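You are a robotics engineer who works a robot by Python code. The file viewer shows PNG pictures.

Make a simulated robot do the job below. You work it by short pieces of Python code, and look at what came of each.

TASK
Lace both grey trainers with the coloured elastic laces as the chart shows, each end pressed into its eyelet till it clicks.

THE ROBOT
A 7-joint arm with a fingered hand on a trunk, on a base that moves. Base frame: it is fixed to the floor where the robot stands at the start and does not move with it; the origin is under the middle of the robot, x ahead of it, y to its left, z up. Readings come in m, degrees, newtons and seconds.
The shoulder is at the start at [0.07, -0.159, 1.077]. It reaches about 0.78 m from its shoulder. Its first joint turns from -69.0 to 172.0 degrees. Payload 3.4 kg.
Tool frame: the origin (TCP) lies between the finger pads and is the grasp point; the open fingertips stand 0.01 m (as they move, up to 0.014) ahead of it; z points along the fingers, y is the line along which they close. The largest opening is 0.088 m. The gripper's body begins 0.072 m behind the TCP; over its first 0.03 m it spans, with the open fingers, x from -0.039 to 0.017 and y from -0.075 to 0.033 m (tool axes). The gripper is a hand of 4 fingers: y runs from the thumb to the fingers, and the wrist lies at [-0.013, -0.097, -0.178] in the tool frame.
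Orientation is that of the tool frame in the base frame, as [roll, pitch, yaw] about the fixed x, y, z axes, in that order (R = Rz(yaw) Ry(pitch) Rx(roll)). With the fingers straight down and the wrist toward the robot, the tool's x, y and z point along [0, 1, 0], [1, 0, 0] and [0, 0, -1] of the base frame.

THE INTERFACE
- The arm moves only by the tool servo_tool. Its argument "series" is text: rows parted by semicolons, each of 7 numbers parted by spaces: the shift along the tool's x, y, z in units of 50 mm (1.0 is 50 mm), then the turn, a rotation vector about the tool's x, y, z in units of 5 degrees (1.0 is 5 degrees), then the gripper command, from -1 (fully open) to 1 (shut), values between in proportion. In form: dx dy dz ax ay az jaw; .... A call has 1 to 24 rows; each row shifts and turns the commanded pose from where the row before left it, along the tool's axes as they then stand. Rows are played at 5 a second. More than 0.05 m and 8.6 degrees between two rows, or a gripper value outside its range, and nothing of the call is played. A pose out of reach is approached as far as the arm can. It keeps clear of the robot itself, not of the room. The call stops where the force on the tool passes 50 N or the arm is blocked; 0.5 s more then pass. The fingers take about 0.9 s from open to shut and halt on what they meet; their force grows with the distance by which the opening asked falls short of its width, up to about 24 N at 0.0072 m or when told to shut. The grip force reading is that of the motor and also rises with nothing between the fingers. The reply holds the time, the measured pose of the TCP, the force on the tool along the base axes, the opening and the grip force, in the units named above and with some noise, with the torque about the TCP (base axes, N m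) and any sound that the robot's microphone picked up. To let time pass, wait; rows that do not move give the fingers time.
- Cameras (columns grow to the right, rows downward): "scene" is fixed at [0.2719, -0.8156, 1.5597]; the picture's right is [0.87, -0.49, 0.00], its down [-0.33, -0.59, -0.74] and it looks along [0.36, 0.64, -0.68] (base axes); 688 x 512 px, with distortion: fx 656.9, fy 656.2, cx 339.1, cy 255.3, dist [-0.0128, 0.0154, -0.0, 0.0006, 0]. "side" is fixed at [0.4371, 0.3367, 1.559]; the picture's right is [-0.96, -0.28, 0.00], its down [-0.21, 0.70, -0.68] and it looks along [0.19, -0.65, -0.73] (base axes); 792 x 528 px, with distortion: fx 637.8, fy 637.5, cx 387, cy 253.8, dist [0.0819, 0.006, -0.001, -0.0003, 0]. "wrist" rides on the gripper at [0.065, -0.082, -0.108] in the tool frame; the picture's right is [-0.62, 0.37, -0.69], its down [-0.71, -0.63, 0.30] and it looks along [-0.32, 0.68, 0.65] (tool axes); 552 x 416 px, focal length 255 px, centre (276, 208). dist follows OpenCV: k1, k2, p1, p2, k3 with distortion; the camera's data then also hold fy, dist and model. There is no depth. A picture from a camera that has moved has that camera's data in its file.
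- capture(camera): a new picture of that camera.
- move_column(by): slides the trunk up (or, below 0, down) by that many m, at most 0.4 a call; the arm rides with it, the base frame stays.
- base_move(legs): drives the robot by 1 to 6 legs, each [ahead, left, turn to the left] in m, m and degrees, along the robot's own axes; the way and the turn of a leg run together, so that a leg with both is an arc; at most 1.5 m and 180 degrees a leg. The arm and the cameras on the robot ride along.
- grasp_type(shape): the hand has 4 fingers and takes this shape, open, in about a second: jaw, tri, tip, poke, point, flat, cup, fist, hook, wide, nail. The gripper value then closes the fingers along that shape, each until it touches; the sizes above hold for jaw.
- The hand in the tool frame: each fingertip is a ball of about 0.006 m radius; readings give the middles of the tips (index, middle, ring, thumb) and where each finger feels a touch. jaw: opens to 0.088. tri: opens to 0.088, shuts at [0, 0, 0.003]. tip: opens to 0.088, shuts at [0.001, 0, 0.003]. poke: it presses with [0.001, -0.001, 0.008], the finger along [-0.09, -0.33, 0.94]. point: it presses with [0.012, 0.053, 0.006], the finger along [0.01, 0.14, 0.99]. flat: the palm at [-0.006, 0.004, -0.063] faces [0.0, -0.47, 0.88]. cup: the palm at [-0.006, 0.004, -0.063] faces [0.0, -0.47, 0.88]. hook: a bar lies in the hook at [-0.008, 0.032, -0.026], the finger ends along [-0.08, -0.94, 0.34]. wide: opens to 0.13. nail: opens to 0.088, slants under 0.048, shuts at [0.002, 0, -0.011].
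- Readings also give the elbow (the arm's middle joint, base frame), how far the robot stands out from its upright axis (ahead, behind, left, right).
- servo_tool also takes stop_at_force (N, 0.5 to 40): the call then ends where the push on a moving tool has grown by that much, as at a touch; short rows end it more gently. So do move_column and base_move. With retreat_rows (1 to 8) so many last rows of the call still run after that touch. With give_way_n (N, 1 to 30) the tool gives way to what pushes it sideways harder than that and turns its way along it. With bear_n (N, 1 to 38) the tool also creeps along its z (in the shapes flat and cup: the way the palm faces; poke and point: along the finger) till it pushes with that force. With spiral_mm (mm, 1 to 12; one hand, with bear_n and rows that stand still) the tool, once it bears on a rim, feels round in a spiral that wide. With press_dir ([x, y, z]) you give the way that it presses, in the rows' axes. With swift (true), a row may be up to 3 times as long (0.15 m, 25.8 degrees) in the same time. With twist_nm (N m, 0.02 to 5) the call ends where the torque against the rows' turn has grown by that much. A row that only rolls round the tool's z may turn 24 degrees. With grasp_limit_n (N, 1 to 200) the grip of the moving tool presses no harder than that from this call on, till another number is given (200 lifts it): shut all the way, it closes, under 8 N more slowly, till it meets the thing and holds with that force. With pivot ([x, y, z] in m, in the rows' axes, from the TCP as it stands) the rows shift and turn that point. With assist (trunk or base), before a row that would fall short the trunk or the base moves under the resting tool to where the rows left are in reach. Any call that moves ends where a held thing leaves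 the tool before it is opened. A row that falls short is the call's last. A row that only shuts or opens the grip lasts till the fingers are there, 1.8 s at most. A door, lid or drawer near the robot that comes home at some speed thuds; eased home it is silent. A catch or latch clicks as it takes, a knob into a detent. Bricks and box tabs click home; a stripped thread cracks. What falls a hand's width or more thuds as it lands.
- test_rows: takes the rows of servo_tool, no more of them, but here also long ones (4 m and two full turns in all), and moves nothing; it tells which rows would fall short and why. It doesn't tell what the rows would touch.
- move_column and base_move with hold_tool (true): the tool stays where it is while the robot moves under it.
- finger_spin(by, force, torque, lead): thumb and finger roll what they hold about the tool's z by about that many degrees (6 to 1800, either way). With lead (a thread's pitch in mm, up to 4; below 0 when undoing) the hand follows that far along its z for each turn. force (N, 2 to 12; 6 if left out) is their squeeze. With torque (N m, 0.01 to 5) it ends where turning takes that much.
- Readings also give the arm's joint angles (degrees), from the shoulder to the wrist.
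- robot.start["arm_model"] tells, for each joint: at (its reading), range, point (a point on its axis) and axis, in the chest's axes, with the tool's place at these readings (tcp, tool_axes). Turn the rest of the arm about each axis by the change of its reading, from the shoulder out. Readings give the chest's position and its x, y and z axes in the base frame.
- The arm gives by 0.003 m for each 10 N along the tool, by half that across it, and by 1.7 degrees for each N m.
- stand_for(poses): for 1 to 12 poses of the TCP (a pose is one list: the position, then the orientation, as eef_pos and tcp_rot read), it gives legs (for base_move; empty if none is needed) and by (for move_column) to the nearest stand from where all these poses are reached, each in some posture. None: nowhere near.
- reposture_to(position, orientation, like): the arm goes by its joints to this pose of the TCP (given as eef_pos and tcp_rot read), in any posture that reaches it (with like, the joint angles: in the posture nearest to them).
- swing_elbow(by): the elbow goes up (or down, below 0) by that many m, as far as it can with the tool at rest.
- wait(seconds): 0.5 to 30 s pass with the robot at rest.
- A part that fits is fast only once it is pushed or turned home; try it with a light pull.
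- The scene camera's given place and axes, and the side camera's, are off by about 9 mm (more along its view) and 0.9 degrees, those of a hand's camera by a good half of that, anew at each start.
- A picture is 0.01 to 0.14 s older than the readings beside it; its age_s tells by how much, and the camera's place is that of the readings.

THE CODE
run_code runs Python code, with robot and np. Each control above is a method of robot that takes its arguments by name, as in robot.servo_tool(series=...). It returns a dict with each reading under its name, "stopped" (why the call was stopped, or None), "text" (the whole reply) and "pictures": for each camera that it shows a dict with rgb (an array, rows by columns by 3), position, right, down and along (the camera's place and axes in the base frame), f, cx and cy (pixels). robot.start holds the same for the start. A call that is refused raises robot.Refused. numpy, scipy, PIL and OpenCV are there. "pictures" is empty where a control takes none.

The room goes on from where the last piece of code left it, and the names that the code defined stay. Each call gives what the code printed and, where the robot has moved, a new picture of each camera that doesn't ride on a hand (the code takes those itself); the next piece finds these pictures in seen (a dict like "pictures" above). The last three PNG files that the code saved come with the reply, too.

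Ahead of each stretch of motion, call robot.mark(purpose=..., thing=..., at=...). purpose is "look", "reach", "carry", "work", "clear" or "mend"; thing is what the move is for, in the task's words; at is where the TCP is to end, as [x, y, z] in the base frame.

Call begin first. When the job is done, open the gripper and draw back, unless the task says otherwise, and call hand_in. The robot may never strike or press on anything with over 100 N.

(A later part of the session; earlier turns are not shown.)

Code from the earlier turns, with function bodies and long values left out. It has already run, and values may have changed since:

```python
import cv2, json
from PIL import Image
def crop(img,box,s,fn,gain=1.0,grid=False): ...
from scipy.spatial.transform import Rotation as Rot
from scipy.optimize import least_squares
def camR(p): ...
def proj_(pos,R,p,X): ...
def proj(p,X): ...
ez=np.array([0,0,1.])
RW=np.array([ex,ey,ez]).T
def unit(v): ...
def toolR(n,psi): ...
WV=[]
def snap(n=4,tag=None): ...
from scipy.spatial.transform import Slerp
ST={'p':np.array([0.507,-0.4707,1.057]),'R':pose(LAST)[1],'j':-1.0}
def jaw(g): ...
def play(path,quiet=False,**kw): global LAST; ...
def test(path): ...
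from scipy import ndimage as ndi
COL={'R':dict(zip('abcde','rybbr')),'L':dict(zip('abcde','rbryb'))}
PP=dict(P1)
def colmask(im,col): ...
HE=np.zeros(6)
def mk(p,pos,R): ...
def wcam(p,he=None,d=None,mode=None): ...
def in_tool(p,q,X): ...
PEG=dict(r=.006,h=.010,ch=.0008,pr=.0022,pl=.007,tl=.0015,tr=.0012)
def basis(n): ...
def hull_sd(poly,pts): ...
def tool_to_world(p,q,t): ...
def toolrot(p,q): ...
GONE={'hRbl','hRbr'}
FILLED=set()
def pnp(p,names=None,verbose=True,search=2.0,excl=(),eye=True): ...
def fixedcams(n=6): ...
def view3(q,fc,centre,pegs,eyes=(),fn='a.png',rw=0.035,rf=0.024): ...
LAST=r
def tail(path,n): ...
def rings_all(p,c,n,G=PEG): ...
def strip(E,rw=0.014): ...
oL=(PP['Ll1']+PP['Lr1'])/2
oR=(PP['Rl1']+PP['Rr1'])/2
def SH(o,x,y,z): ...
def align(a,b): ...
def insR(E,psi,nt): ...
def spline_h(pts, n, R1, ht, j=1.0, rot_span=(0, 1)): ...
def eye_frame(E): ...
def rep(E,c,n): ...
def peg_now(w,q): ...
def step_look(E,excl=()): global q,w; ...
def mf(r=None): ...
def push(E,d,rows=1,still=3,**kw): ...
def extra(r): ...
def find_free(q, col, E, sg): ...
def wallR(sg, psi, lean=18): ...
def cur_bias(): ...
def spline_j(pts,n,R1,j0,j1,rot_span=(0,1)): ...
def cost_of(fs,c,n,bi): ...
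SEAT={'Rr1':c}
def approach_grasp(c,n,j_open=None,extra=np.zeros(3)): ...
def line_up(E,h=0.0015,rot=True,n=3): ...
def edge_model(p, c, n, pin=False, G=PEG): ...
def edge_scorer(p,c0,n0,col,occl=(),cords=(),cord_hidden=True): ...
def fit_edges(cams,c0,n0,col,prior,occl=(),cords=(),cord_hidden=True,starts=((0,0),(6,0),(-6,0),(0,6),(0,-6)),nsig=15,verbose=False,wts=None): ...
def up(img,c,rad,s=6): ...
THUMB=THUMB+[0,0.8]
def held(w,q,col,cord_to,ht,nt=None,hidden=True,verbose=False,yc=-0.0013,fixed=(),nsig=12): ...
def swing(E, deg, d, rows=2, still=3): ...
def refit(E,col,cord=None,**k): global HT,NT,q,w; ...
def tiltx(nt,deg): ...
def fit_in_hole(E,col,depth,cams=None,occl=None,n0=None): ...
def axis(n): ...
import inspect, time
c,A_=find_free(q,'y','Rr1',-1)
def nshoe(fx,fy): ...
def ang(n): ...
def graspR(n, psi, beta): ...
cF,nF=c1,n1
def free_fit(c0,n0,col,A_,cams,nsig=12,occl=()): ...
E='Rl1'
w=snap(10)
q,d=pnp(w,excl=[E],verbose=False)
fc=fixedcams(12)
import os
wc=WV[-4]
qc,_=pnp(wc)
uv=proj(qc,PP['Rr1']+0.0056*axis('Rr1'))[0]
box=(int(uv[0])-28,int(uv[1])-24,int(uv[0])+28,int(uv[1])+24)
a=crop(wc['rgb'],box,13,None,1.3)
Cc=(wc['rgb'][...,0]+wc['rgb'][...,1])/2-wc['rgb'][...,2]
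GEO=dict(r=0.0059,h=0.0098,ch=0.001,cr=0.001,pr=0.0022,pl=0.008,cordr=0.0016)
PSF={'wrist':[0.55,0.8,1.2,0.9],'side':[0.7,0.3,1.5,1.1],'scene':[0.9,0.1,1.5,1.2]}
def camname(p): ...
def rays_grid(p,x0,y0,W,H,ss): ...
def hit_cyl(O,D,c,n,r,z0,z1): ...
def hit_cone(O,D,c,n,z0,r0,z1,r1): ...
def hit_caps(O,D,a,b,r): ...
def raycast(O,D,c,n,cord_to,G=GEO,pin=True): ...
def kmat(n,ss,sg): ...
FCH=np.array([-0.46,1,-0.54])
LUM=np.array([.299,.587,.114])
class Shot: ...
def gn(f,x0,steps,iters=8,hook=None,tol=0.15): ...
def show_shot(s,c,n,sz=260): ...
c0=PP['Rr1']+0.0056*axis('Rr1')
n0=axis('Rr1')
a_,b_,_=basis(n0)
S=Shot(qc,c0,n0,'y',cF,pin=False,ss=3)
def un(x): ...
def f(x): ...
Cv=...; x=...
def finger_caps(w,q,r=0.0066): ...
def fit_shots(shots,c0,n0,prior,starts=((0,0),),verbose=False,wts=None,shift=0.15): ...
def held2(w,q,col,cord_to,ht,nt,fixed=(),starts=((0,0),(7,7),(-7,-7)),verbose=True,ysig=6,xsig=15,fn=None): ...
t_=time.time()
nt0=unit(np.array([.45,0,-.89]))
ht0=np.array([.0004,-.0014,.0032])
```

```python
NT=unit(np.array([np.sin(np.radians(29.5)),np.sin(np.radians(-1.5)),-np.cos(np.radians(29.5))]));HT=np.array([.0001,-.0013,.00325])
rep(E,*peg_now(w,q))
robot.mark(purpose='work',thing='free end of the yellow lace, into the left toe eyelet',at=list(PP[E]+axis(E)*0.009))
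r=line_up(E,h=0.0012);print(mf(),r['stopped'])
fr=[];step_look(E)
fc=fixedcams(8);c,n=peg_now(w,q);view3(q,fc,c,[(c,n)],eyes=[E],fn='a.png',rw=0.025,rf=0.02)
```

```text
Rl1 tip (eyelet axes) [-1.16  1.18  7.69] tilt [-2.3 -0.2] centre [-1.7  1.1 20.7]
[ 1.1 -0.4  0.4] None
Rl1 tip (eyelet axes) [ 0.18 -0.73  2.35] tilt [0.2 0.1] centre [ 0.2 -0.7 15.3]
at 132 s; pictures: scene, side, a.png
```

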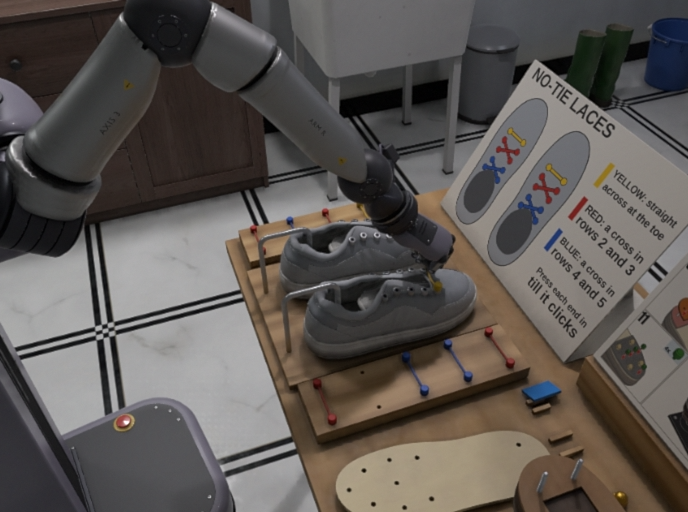

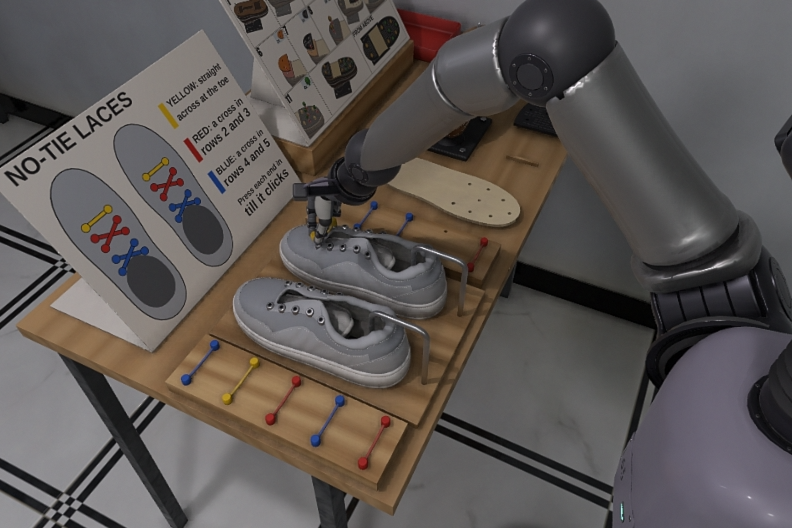

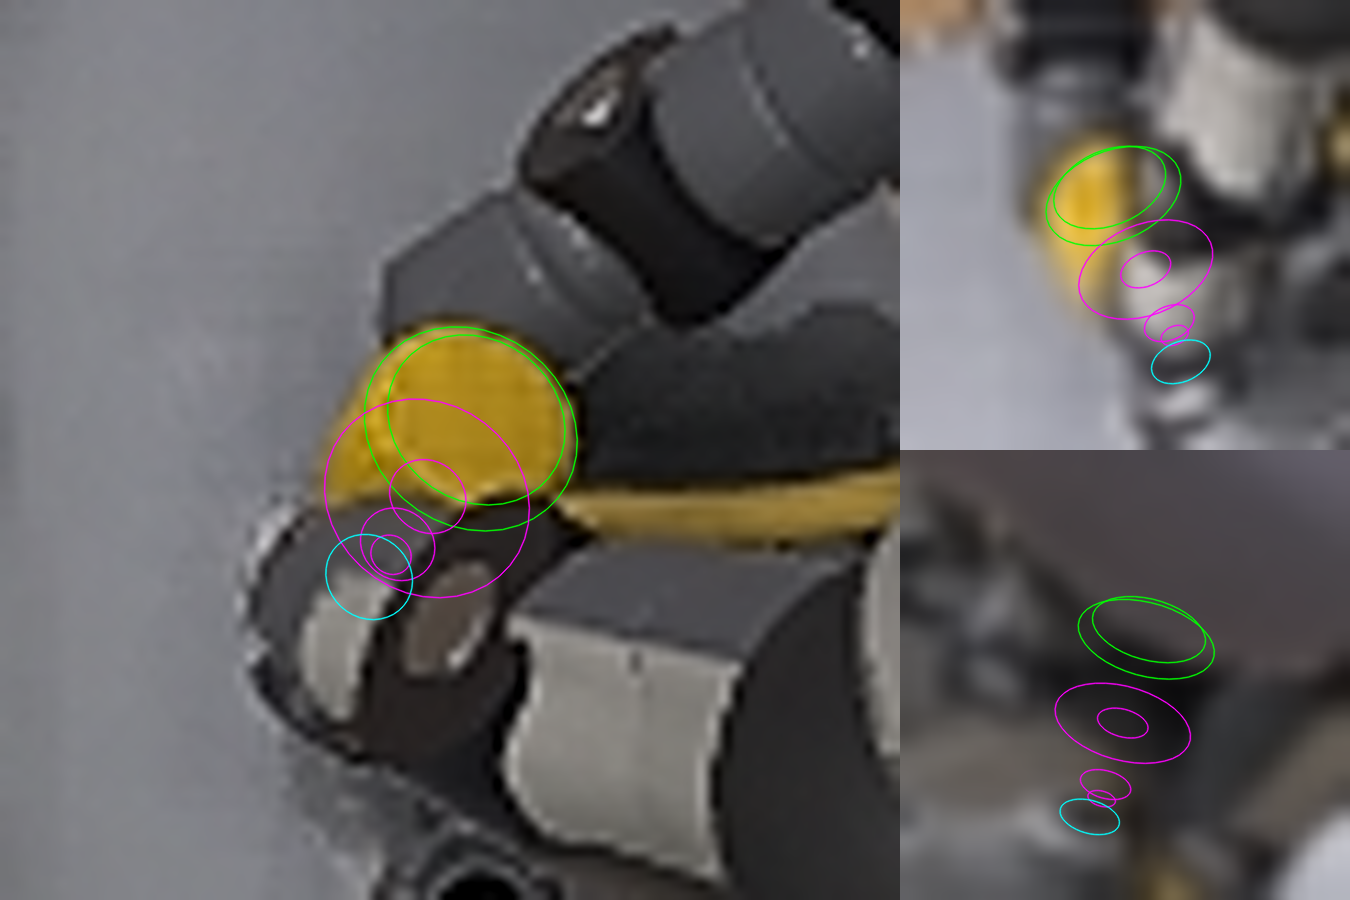

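```python
p=ST['p'].copy();F_=eye_frame(E)
path=[(p+F_@np.array(d_)/1000,ST['R'],1.0) for d_ in ((-.2,.7,-1.5),(-.2,.7,-3.5),(-.2,.7,-5.5),(-.2,.7,-6.5))]
r=play(tail(path,2),quiet=True);print(np.round(mf()@F_,2),r['finger_force'],r['finger_gap'],extra(r),r['fingertips'],r.get('touch'))
step_look(E)
c,n,ht,nt=held2(w,q,'y',A_,HT,NT,starts=((0,0),));rep(E,c,n)
Image.fromarray(np.hstack(fr)).save('a.png')
```

```text
[0.07 0.32 3.65] 9.4 0.0041 [] [[0.0025, 0.0069, 0.0045], [-0.0068, -0.0022, -0.0484], [-0.0213, -0.0041, -0.0558], [-0.0001, -0.011, 0.0027]] [[0.0025, 0.0046, 0.0045], None, None, [-0.0001, -0.0074, 0.003]]
Rl1 tip (eyelet axes) [-0.55 -0.6  -3.05] tilt [-0.1  0.1] centre [-0.6 -0.6  9.9]
     107.7 [ 0.48 -1.37  2.83] [27.3 -1.2]
Rl1 tip (eyelet axes) [-0.25 -0.05 -2.49] tilt [-1.3 -1.7] centre [-0.5 -0.4 10.5]
at 133 s; pictures: scene, side, a.png
```

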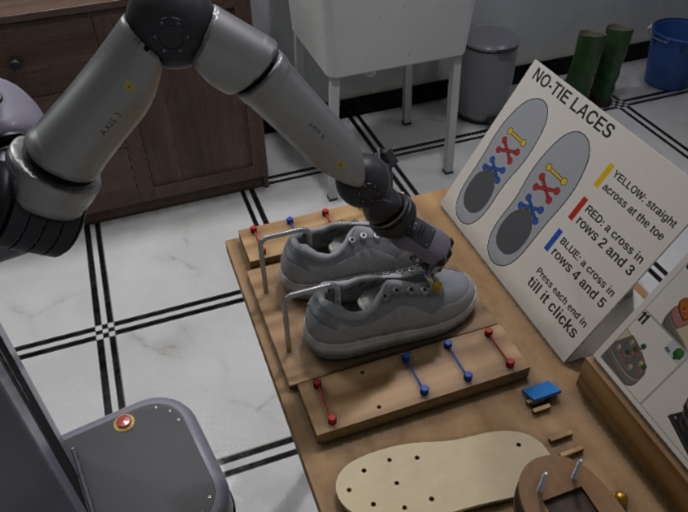

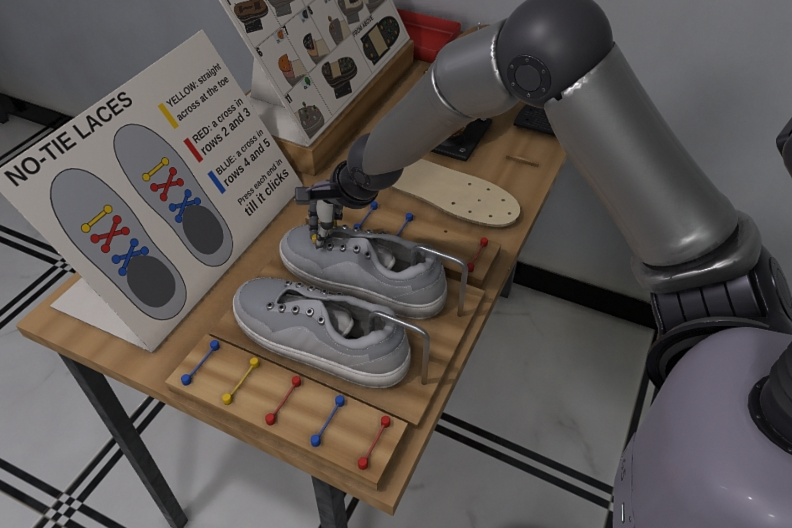

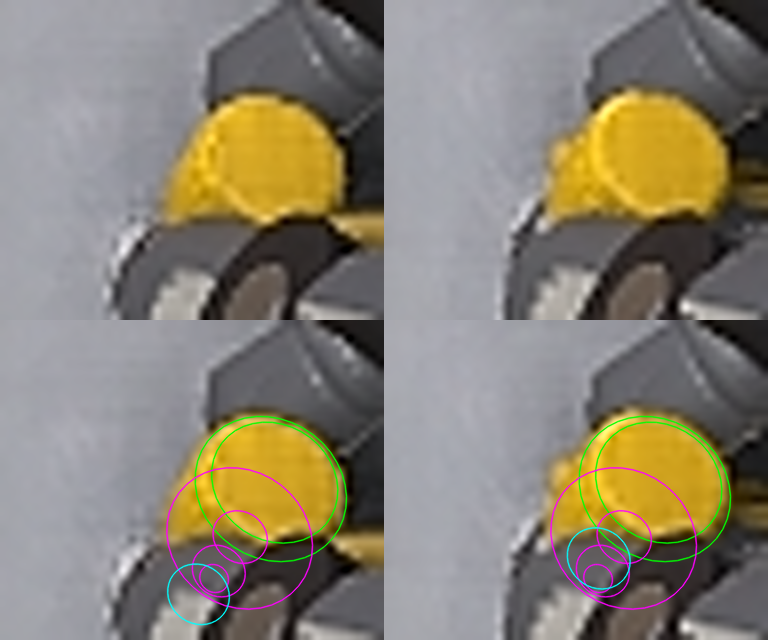

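```python
HT,NT=ht,nt
r=push(E,[0.3,0.2,-5],rows=2,still=2);print(r['fingertips'])
step_look(E)
c,n,ht,nt=held2(w,q,'y',A_,HT,NT,starts=((0,0),));rep(E,c,n)
Image.fromarray(np.hstack(fr)).save('a.png')
```

```text
push [ 0.3  0.2 -5. ] F [-1.12  0.65  7.34] grip 9.3 0.0042 None ['touch: [[0.0018, 0.0044, 0.0043], -, -, [0.0005, -0.0069, 0.0026]]']
[[0.0025, 0.0069, 0.0045], [-0.0068, -0.0022, -0.0484], [-0.0213, -0.0041, -0.0558], [-0.0001, -0.011, 0.0027]]
Rl1 tip (eyelet axes) [ 0.73  0.47 -5.16] tilt [-1.4 -1.6] centre [0.4 0.1 7.8]
     112.0 [ 0.79 -1.36  2.53] [33. -2.]
Rl1 tip (eyelet axes) [ 0.13 -0.54 -4.73] tilt [1.7 3.2] centre [0.5 0.2 8.2]
at 134 s; pictures: scene, side, a.png
```

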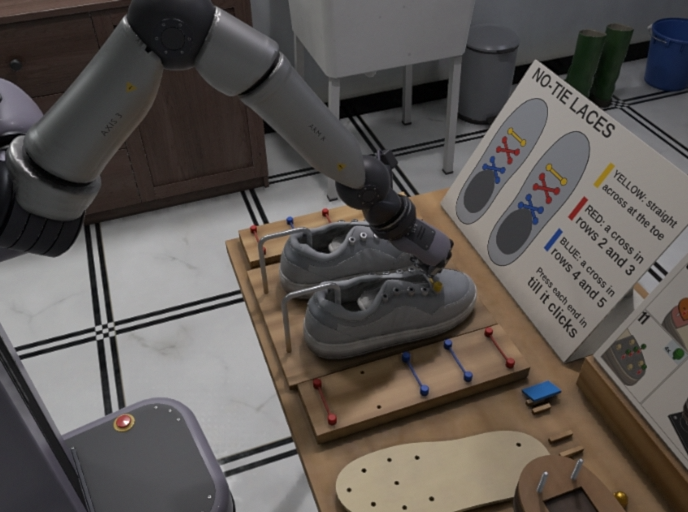

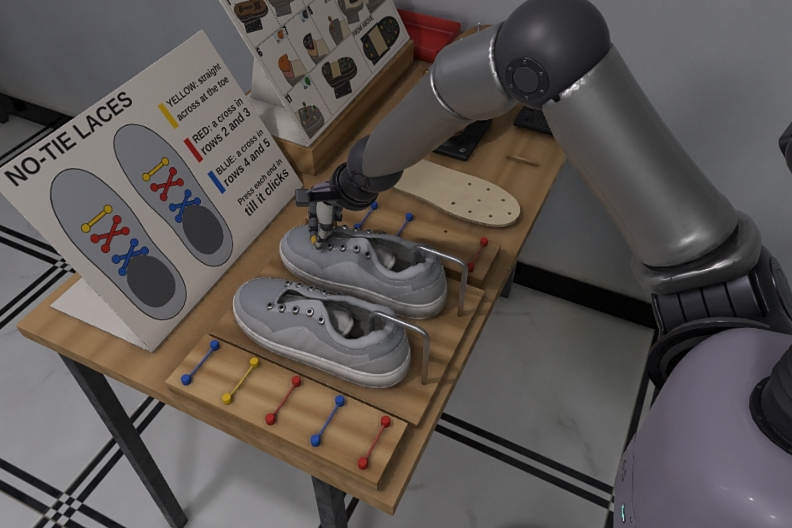

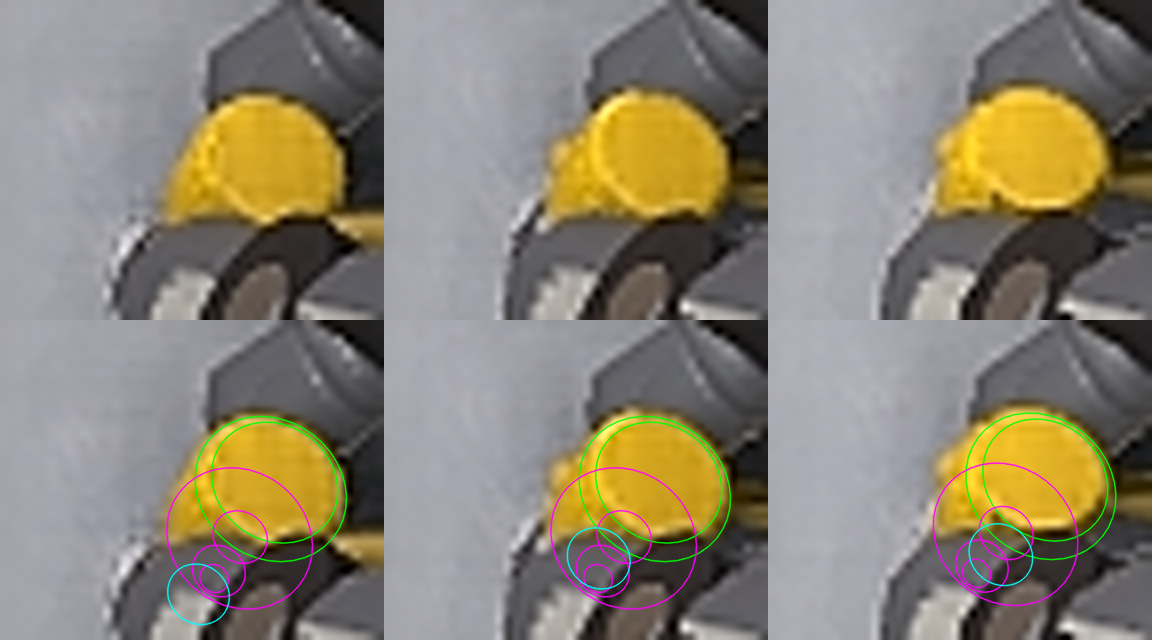

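```python
HT,NT=ht,nt
r=push(E,[-0.2,0,-4],rows=2,still=2);print(r['fingertips'],extra(r))
step_look(E)
c,n,ht,nt=held2(w,q,'y',A_,HT,NT,starts=((0,0),));rep(E,c,n)
Image.fromarray(np.hstack(fr[-3:])).save('a.png')
```

```text
push [-0.2  0.  -4. ] F [-0.91 -0.37  9.13] grip 8.7 0.0048 None ['touch: [[0.0018, 0.0048, 0.0026], -, -, [0.0015, -0.0074, 0.003]]', 'heard: snap']
[[0.0025, 0.0069, 0.0045], [-0.0068, -0.0022, -0.0484], [-0.0213, -0.0041, -0.0558], [-0.0001, -0.011, 0.0027]] ['heard: snap']
Rl1 tip (eyelet axes) [-0.14 -0.89 -7.8 ] tilt [1.5 3.3] centre [ 0.2 -0.2  5.2]
     114.0 [ 0.89 -1.55  2.62] [31.4 -3.2]
Rl1 tip (eyelet axes) [ 0.23 -0.59 -7.83] tilt [-0.4  2.9] centre [0.1 0.1 5.1]
at 135 s; pictures: scene, side, a.png
```

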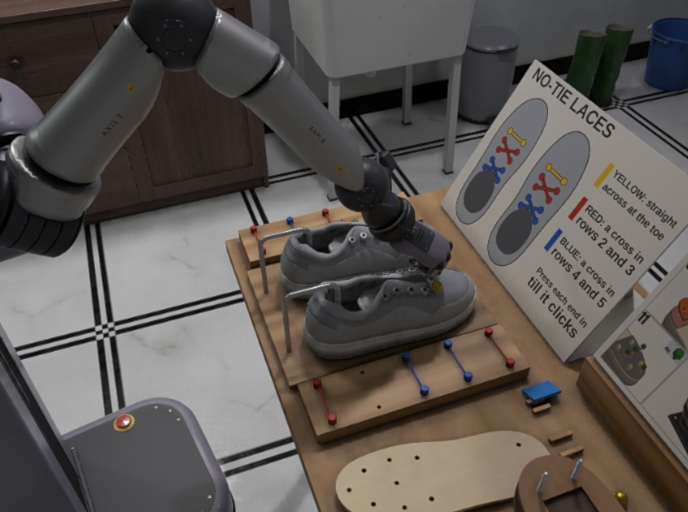

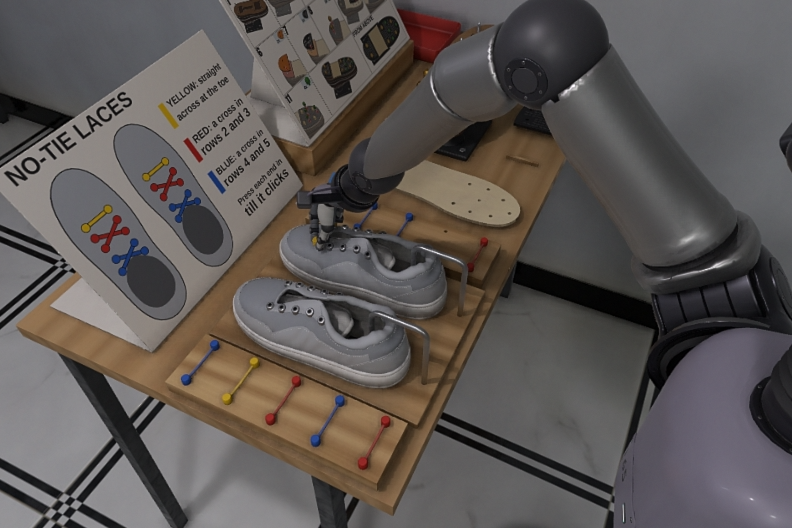

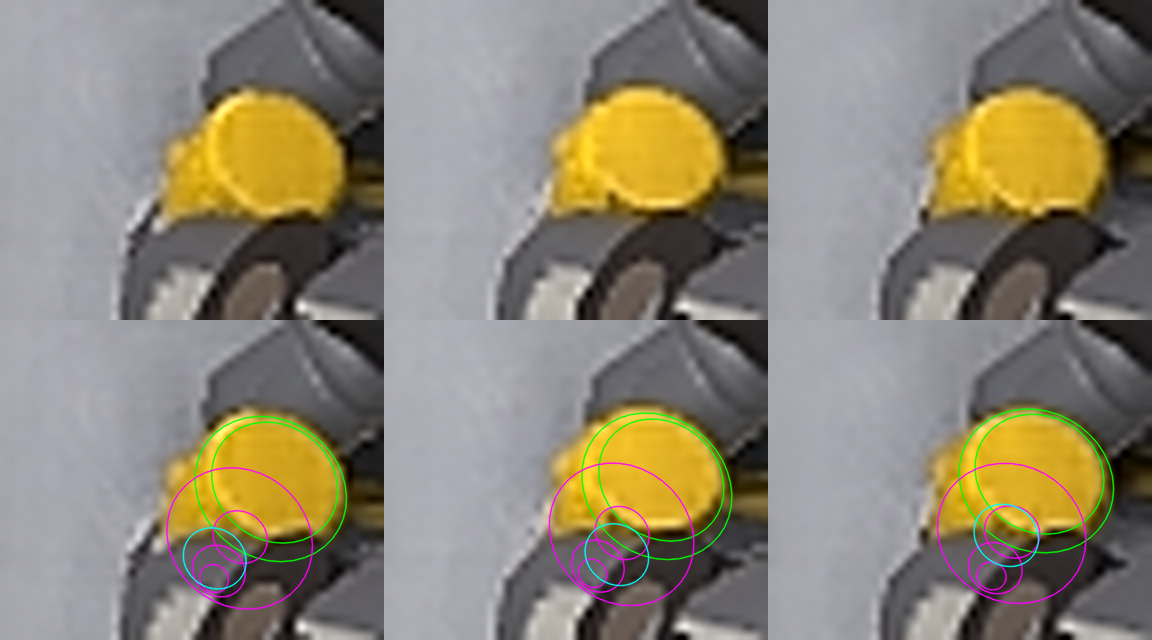

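```python
FILLED.add('Rl1');print(SEAT if 'SEAT' in globals() else None)
for k_ in sorted(PP):
    if k_[0]=='h': print(k_,COL.get(k_,COL.get(k_[1:3],COL.get(k_[:3]))),np.round((PP[k_]-(oR if k_[1]=='R' else oL))@RW*1000,1))
for e in sorted(PP):
    if e[0]!='h': print(e,np.round((PP[e]-(oR if e[0]=='R' else oL))@RW*1000,1),ang(axis(e)))
```

```text
{'Rr1': array([ 0.7133, -0.3074,  0.8883])}
hLal None [-203.8  142.3  -53.8]
hLar None [-203.6   81.6  -54.5]
hLbl None [-137.9  142.1  -54.1]
hLbr None [-137.7   81.7  -54.5]
hLcl None [-72.2 142.  -54.5]
hLcr None [-72.1  81.5 -54.6]
hLdl None [ -6.4 142.  -54.4]
hLdr None [ -6.1  81.3 -54.7]
hLel None [ 59.5 141.9 -53.7]
hLer None [ 59.8  81.5 -54.6]
hRal None [-203.6  -81.9  -55.1]
hRar None [-203.5 -142.4  -55.5]
hRbl None [-137.5  -81.8  -55.4]
hRbr None [-137.6 -142.2  -55.1]
hRcl None [-71.8 -81.7 -54.9]
hRcr None [ -71.7 -142.   -55.1]
hRdl None [ -6.2 -81.7 -54.6]
hRdr None [  -6.  -141.8  -55. ]
hRel None [ 59.6 -81.5 -55.2]
hRer None [  59.8 -142.   -55.4]
Ll1 [ 0.2 22.2  0.1] [7.  4.5]
Ll2 [-19.4  22.5   6.1] [ 6.4 11.9]
Ll3 [-40.   20.6  11.5] [ 7.  15.4]
Ll4 [-62.3  19.6  17.6] [ 4.  20.9]
Ll5 [-82.7  25.1  18.4] [ 8.9 22.6]
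Lr1 [  0.7 -22.5  -0.3] [12.  -4.5]
Lr2 [-19.4 -22.8   6.2] [  5.5 -12.8]
Lr3 [-40.  -20.8  11.5] [  5.5 -16.3]
Lr4 [-62.1 -19.4  17. ] [  2.8 -21.4]
Lr5 [-82.3 -23.6  17.5] [  7.9 -23.9]
Rl1 [ 0.7 22.2 -0.3] [12.   4.5]
Rl2 [-19.4  22.4   6.2] [ 5.5 12.8]
Rl3 [-40.   20.4  11.5] [ 5.5 16.3]
Rl4 [-62.1  19.1  17. ] [ 2.8 21.4]
Rl5 [-82.4  23.3  17.6] [ 7.9 23.9]
Rr1 [  0.2 -22.6   0.2] [ 7.  -4.5]
Rr2 [-19.4 -22.9   6.3] [  6.4 -11.9]
Rr3 [-40.1 -21.   11.8] [  7.  -15.4]
Rr4 [-62.3 -20.   17.6] [  4.  -20.9]
Rr5 [-82.4 -25.3  18.1] [  8.9 -22.6]
at 135 s; pictures: none, as the robot has not moved
```

```python
LACE={'Rr1':('y','Rl1'),'Rl1':('y','Rr1')}   # seated end -> colour, partner (eyelet or None)
SEAT={e:PP[e]+axis(e)*0.0055 for e in FILLED}
def colour_mask(rgb,col): return colmask(rgb,col)
def seat_obs(q,e):
    c0=SEAT[e];n=axis(e);col,pa=LACE[e];cc=(c0-q['position'])@camR(q)
    if cc[2]<0.04: return None
    uv=proj(q,c0)[0];k=q['f']/cc[2];m=k*0.013+5
    if not(m<uv[0]<552-m and m<uv[1]<416-m): return None
    S=Shot(q,c0,n,col,SEAT.get(pa),pin=False,ss=3 if k<2.5 else 2)
    rr,dd=np.array(q['right']),np.array(q['down'])
    def cover(c):
        kind,_,_=raycast(S.O,S.D,c,n,None,GEO,False);M=(kind>=0).reshape(S.n*S.ss,-1)[S.ss//2::S.ss,S.ss//2::S.ss];M=ndi.binary_erosion(M,iterations=1)
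        return colmask(S.im,col)[M].mean() if M.any() else 0
    if cover(c0)<0.6: return None
    pos=lambda x:c0+(rr*x[0]+dd*x[1])/1000;x=[0,0]
    for k_ in range(2):
        S.prep(pos(x),n);x,cost,_=gn(lambda x:S.res(pos(x),n),x,[.1,.1],iters=4,hook=lambda x:S.res(pos(x),n,rew=True))
    if cover(pos(x))<0.93 or np.hypot(*x)>3: return None
    return proj(q,pos(x))[0]
def pnp2(p,excl=(),verbose=True,**kw):
    q,d=pnp(p,excl=excl,verbose=False,**kw);ob={n:(PP[n],e['c'],0.25 if n[0]!='h' else 0.35) for n,e in p['det'].items()}
    for e in SEAT:
        if e in excl: continue
        uv=seat_obs(q,e)
        if uv is not None: ob['s'+e]=(SEAT[e],uv,0.45)
    if not ob: print('NO FEATURES');return q,d
    X=np.array([v[0] for v in ob.values()]);UV=np.array([v[1] for v in ob.values()]);sg=np.array([v[2] for v in ob.values()])
    def ff(d,c):
        r=(proj_(*wcam(p,HE,d),p,X)-UV)/sg[:,None];m=np.linalg.norm(r,axis=1)+1e-9;r=r*(c*np.sqrt(np.log1p((m/c)**2))/m)[:,None]
        return np.r_[r.ravel(),d[:3]/0.0015,d[3:]/np.radians(0.25)]
    for c in (5,1.5): s=least_squares(ff,d,args=(c,),x_scale=0.001);d=s.x
    q=mk(p,*wcam(p,HE,d));e=np.linalg.norm(proj(q,X)-UV,axis=1);sd=np.sqrt(np.linalg.eigvalsh(np.linalg.inv(s.jac.T@s.jac)[:3,:3]))*1000;p['ob']=ob
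    if verbose: print('pnp mm',np.round(d[:3]*1000,2),'deg',np.round(np.degrees(d[3:]),2),'sd',np.round(sd,2),' '.join('%s:%.1f'%(n,v) for n,v in zip(ob,e)))
    return q,d
def look(excl=(),n=5,**kw):
    global w,q
    w=snap(n);q,d=pnp2(w,excl=excl,**kw);return d
def org(E): return oR if E[0]=='R' else oL
def shoe(o,p): return np.round((p-o)@RW*1000,1)
BIAS=np.array([0.0007,-0.0005,0.0])
def pull_check(E,back=0.0072):
    p=ST['p'].copy();a=axis(E)
    r=play([(p+a*back*s,ST['R'],1.0) for s in (.55,1,1,1)],quiet=True);F=mf()@eye_frame(E)
    print('pull',np.round(F,2),r['finger_force'],r['stopped'],extra(r));return F[2]
CPB=np.array([0.0006,-0.001,0.0057])   # where a head on the board is to lie in the tool frame
def leave_to(E,pts,n,R1,j1,rot_span=(0.15,0.9)):
    # open, rise off the seated head and flow on through pts
    p=ST['p'].copy();R=ST['R'];up_=unit(axis(E)-R[:,2]);jo=jaw(.021)
    return [(p,R,jo)]+spline_j([p,p+up_*0.008,p+up_*0.017]+list(pts),n,R1,jo,j1,rot_span)
robot.mark(purpose='work',thing='yellow lace, light pull to check it',at=list(ST['p']+axis(E)*0.004))
Fz=pull_check(E)
H='hRer';R1=toolR(ez,0);pg=PP[H]-R1@CPB+ez*0.018-BIAS
path=tail(leave_to(E,[SH(oR,15,-25,42),SH(oR,48,-110,5),pg],17,R1,jaw(.023)),1)
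print(test(path))
if Fz<-0.5:
    robot.mark(purpose='clear',thing='yellow lace',at=list(path[6][0]))
    r=play(path[:1],quiet=True)
    robot.mark(purpose='reach',thing='red lace',at=list(pg))
    r=play(path[1:]);d=look();fc=fixedcams(6)
    view3(q,fc,PP[H],[(PP[H],ez)],fn='a.png')
```

```text
pull [-0.01 -0.89  1.1 ] 9.1 None []
every row is in reach
fingertips at the last pose, as now bent (base frame): [[0.758, -0.433, 0.847], [0.747, -0.441, 0.9], [0.742, -0.456, 0.906], [0.739, -0.434, 0.848]]
at 136 s; pictures: scene, side
```

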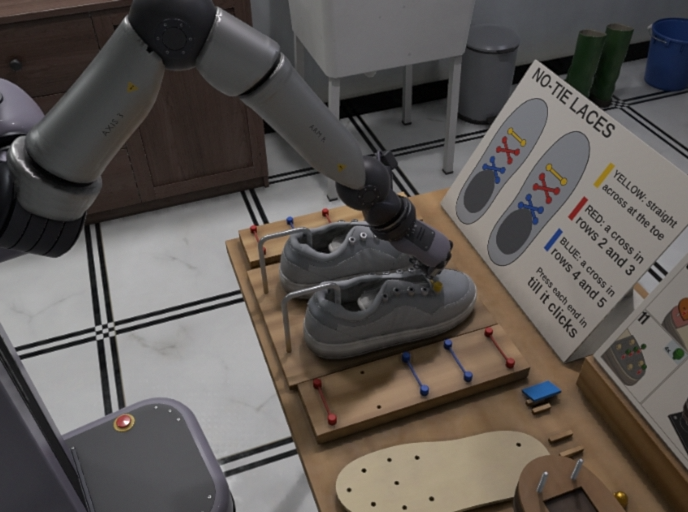

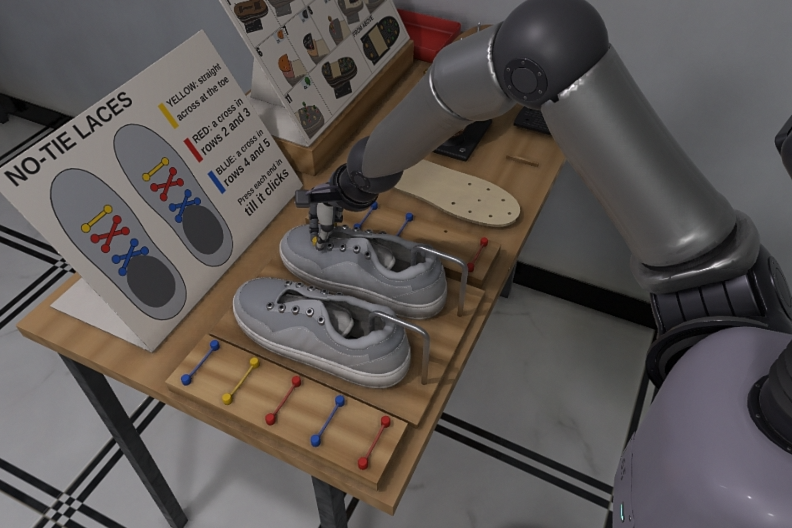

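```python
Fz=pull_check(E,0.003)
path=tail(leave_to(E,[SH(oR,15,-25,42),SH(oR,48,-110,5),pg],17,R1,jaw(.023)),1)
if Fz<-0.5:
    robot.mark(purpose='clear',thing='yellow lace',at=list(path[6][0]))
    r=play(path[:1],quiet=True)
    robot.mark(purpose='reach',thing='red lace',at=list(pg))
    r=play(path[1:]);d=look();fc=fixedcams(6)
    view3(q,fc,PP[H],[(PP[H],ez)],fn='a.png')
```

```text
pull [-1.65 -0.17 -3.92] 8.8 None []
clock=142.4 pos=[0.7503, -0.4343, 0.8485] rot=[179.8, 0.1, 79.9] force=[0.6, 1.3, -0.5] gap=0.0228 force=0.0 joint angles=[123.8, 52.2, 9.3, 63.7, -29.5, -22.1, -17.7] | stopped: None | joints allow a turn about the tool's z of: [100.0, -40.0]
pnp mm [0.76 0.57 0.61] deg [ 0.06 -0.02  0.16] sd [0.09 0.16 0.35] hRdl:0.3 hRdr:0.4 hRel:0.3 hRer:0.2
at 142 s; pictures: scene, side, a.png
```

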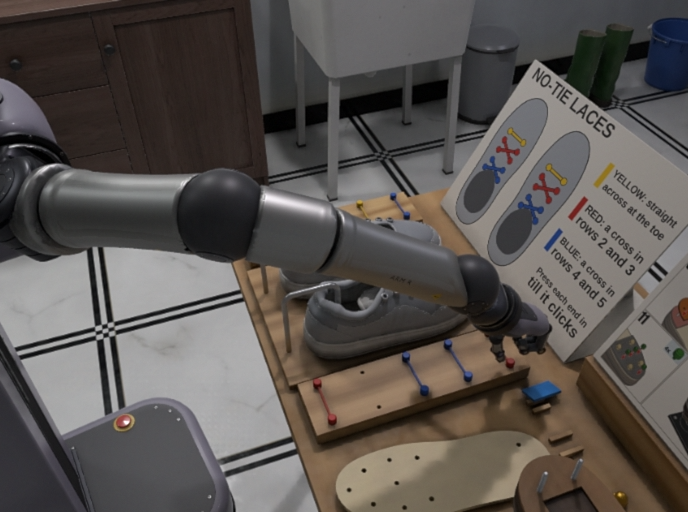

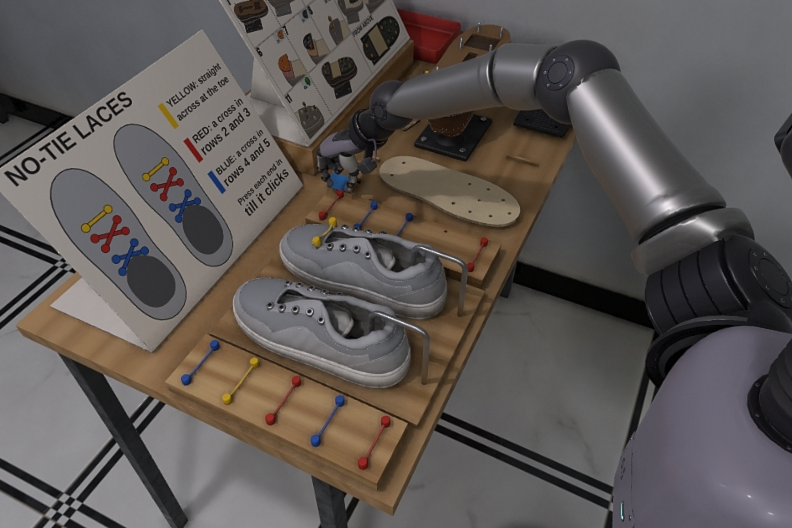

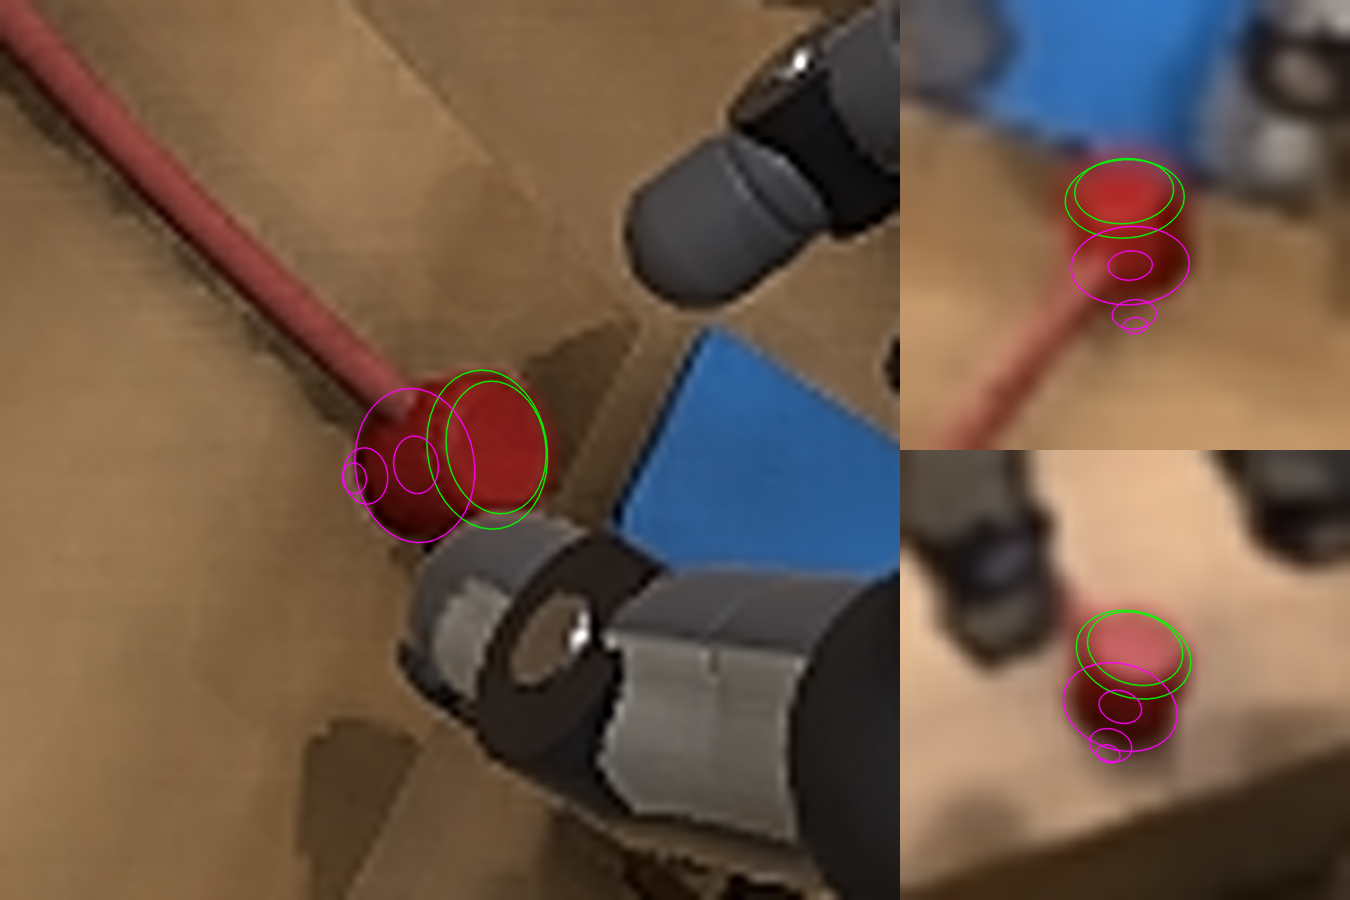

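```python
def descend(c,cp,R1=None,still=1):
    Rt=toolrot(w,q);t0=tool_to_world(w,q,[0,0,0]);p=ST['p'].copy();R=ST['R'];R1=R if R1 is None else R1
    Rt1=R1@R.T@Rt;dl=c-(t0+Rt1@cp);print('to go (tool)',np.round(Rt1.T@dl*1000,1))
    ax=Rt1[:,2]*(Rt1[:,2]@dl);lat=dl-ax;sl=Slerp([0,1],Rot.from_matrix([R,R1]));an=np.degrees(Rot.from_matrix(R.T@R1).magnitude())
    st=((.7,.3),(1,.65),(1,.9),(1,1)) if an<11 else ((.3,.1),(.65,.28),(.9,.5),(1,.72),(1,.92),(1,1))
    return tail([(p+lat*a+ax*b,sl(a).as_matrix(),ST['j']) for a,b in st],still)
def board_head(H):
    # place of a head on its board as this wrist picture shows it (its height is known)
    c0=PP[H];col=COL[H[1]][H[2]];other=PP[H[:3]+('l' if H[3]=='r' else 'r')]
    S=Shot(q,c0,ez,col,other,pin=False,wood=True,caps=finger_caps(w,q)[:1]);x=[0,0];pos=lambda x:c0+np.array([x[0],x[1],0])/1000
    for k_ in range(2):
        S.prep(pos(x),ez);x,cost,_=gn(lambda x:S.res(pos(x),ez),x,[.1,.1],iters=5,hook=lambda x:S.res(pos(x),ez,rew=True))
    print(H,'shift',np.round(x,2),'in tool',np.round(in_tool(w,q,pos(x))*1000,2));return pos(x)
def pinch(c,cp,tol=0.0006):
    e=in_tool(w,q,c)-cp;e[1]*=abs(e[1])>0.0015;e[2]*=abs(e[2])>0.0009;e[0]*=abs(e[0])>tol
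    p=ST['p']+ST['R']@e;R=ST['R'];print('centring by',np.round(e*1000,1))
    r=play(([(p,R,ST['j'])] if np.any(e) else [])+[(p,R,1.0)]*2,quiet=True,grasp_limit_n=9)
    print('pinch',r['finger_gap'],r['finger_force'],r['stopped'],extra(r),r['fingertips'][0],r['fingertips'][3],r.get('touch'));return r
c=board_head(H)
robot.mark(purpose='reach',thing='red lace',at=list(c+ez*0.0057))
r=play(descend(c,CPB),quiet=True);print(mf(),r['stopped'])
d=look();c=board_head(H)
r=pinch(c,CPB)
d=look(excl=[H]);fc=fixedcams(6)
c,n,HT,NT=held2(w,q,'r',PP['hRel'],CPB,-ez*np.array([0,0,1]),starts=((0,0),),fn='b.png')
view3(q,fc,c,[(c,n)],fn='a.png',rw=0.025,rf=0.02)
```

```text
hRer shift [ 0.2  -0.56] in tool [-1.85 -0.39 22.1 ]
to go (tool) [-2.5  0.6 16.4]
[0.5 0.8 0.2] None
pnp mm [-0.01  0.3   0.31] deg [ 0.07 -0.01  0.19] sd [0.09 0.14 0.31] hRdl:0.2 hRdr:0.3 hRel:0.3 hRer:0.3
hRer shift [ 0.42 -0.59] in tool [1.52 0.17 7.21]
centring by [0.9 0.  1.5]
pinch 0.0079 9.4 None [] [0.0015, 0.0083, 0.0031] [-0.0006, -0.0112, 0.0023] [[0.0011, 0.0047, 0.0035], None, None, [0.0003, -0.0066, 0.0023]]
pnp mm [0.25 0.1  0.49] deg [0.01 0.01 0.  ] sd [0.12 0.15 0.4 ] hRdr:0.0 hRel:0.0
     152.6 [ 0.81 -0.84  5.87] [-0.7 -2.8]
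at 145 s; pictures: scene, side, b.png, a.png
```

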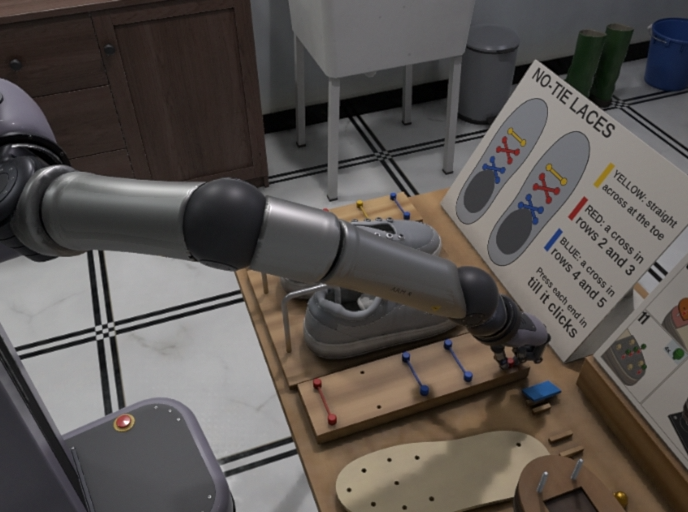

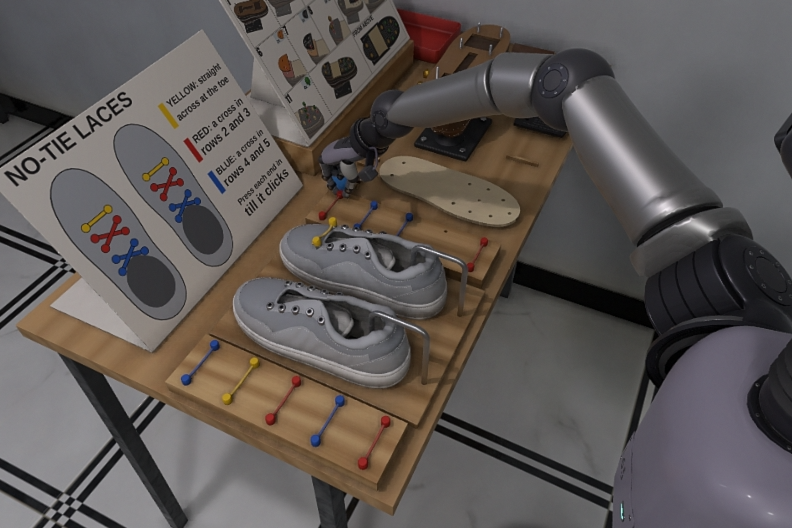

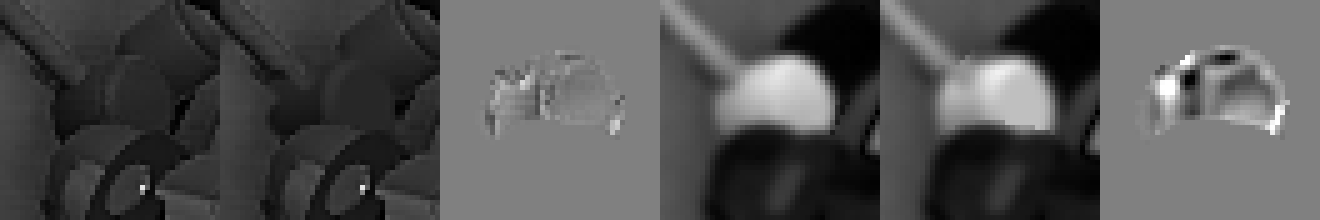

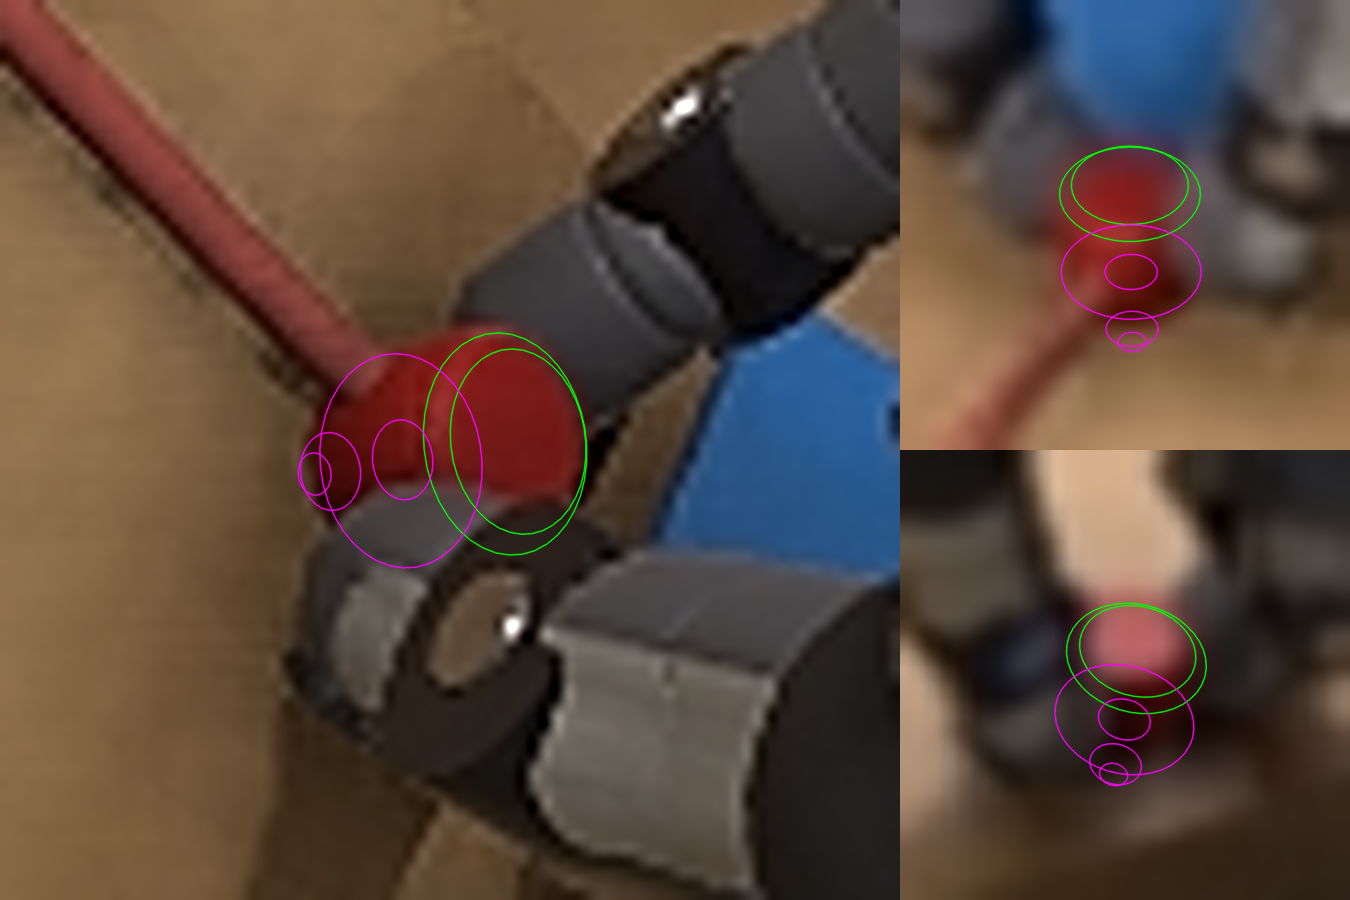

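```python
def carry_first(H,E,psi,n=24,sg=None):
    o=org(E);s0=(ST['p']+ST['R']@HT+BIAS-o)@RW*1000;ot=(PP[H[:3]+('l' if H[3]=='r' else 'r')]-o)@RW*1000;sb=np.sign(s0[1]);sg=sg or sb
    e=(PP[E]-o)@RW*1000;goal=PP[E]+axis(E)*0.020;x0=s0[0];z0=s0[2];y1=ot[1];k=np.sign(s0[1]-y1)
    pts=[s0,(x0,s0[1]-k*1,z0+11),(x0,y1+k*47,z0+34),(x0,y1+k*24,z0+52),(x0,y1+k*5,z0+64),(x0,y1,z0+82)]
    far=abs(e[0]-x0)>40
    if far: pts+=[(x0+(e[0]-x0)*.3,y1-sb*4,max(z0+96,e[2]+26)),(e[0]+(x0-e[0])*.15,sg*62,e[2]+30)]
    else: pts+=[((x0+e[0])/2,sg*68,e[2]+30)]
    pts+=[(e[0]+2,sg*42,e[2]+27)]
    pts=[SH(o,*p_)-BIAS for p_ in pts]+[goal-BIAS]
    return tail(spline_h(pts,n,insR(E,psi,NT),HT,rot_span=(0.35,0.92)),1)
NT=np.array([0,0,-1.]);E='Rr3';col='r'
path=carry_first(H,E,45,n=23);print(test(path))
print(np.round([shoe(oR,p_+R_@HT) for p_,R_,_ in path]).astype(int).tolist())
robot.mark(purpose='carry',thing='red lace',at=list(path[-1][0]))
GONE|={H,H[:3]+'l'}
r=play(path);print(extra(r),r.get('touch'),r['fingertips'])
d=look(excl=[E]);fc=fixedcams(6)
cf=SH(oR,-38,-54,-25)
c,n,HT,NT=held2(w,q,col,cf,HT,NT,fn='b.png');rep(E,c,n)
view3(q,fc,(c+cf)/2,[(c,n)],eyes=[E],fn='a.png',rw=0.055,rf=0.05)
```

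```text
every row is in reach
fingertips at the last pose, as now bent (base frame): [[0.682, -0.299, 0.917], [0.68, -0.324, 0.958], [0.686, -0.339, 0.961], [0.667, -0.31, 0.915]]
[[60, -143, -54], [60, -143, -50], [60, -142, -44], [60, -139, -37], [60, -134, -28], [60, -126, -20], [60, -117, -11], [60, -105, -4], [60, -92, 3], [61, -83, 16], [58, -81, 30], [45, -79, 38], [27, -77, 41], [11, -75, 42], [-4, -73, 42], [-16, -68, 42], [-26, -61, 42], [-34, -52, 41], [-38, -43, 39], [-40, -36, 36], [-39, -30, 34], [-39, -27, 32], [-38, -26, 31], [-38, -26, 31]]
clock=150.2 pos=[0.6757, -0.3064, 0.9187] rot=[173.9, -15.6, 125.4] force=[-0.2, 0.9, -0.1] gap=0.0074 force=8.4 joint angles=[141.3, 70.4, 19.7, 79.4, -24.1, -53.8, -55.0] | stopped: None | touch: [[0.0008, 0.0048, 0.0028], -, -, [0.0007, -0.0066, 0.002]] / joints allow a turn about the tool's z of: [200.0, -60.0]
[] [[0.0008, 0.0048, 0.0028], None, None, [0.0007, -0.0066, 0.002]] [[0.0015, 0.0083, 0.0031], [-0.0068, -0.0024, -0.0487], [-0.0211, -0.0029, -0.055], [0.0009, -0.0112, 0.0018]]
pnp mm [ 0.22  1.56 -0.01] deg [ 0.08 -0.    0.08] sd [0.07 0.08 0.21] Ll1:0.1 Ll2:0.2 Lr1:0.0 Lr2:0.1 Lr3:0.1 Lr4:0.1 Lr5:0.1 Rl2:0.1 Rl3:0.1 Rl4:0.1 Rl5:0.1 Rr4:0.0 Rr5:0.1 hLdl:0.1 hLel:0.4 hRcl:0.2 hRdl:0.1 sRl1:0.5
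     146.8 [ 2.02 -1.01  5.37] [ 2.2 -0.8]
     147.3 [ 2.16 -1.18  5.14] [1.5 0.9]
     147.3 [ 1.96 -0.92  5.5 ] [1.7 0.7]
Rr3 tip (eyelet axes) [-0.96  1.06  7.07] tilt [-2.2  1.1] centre [-1.5  1.3 20.1]
at 150 s; pictures: scene, side, b.png, a.png
```

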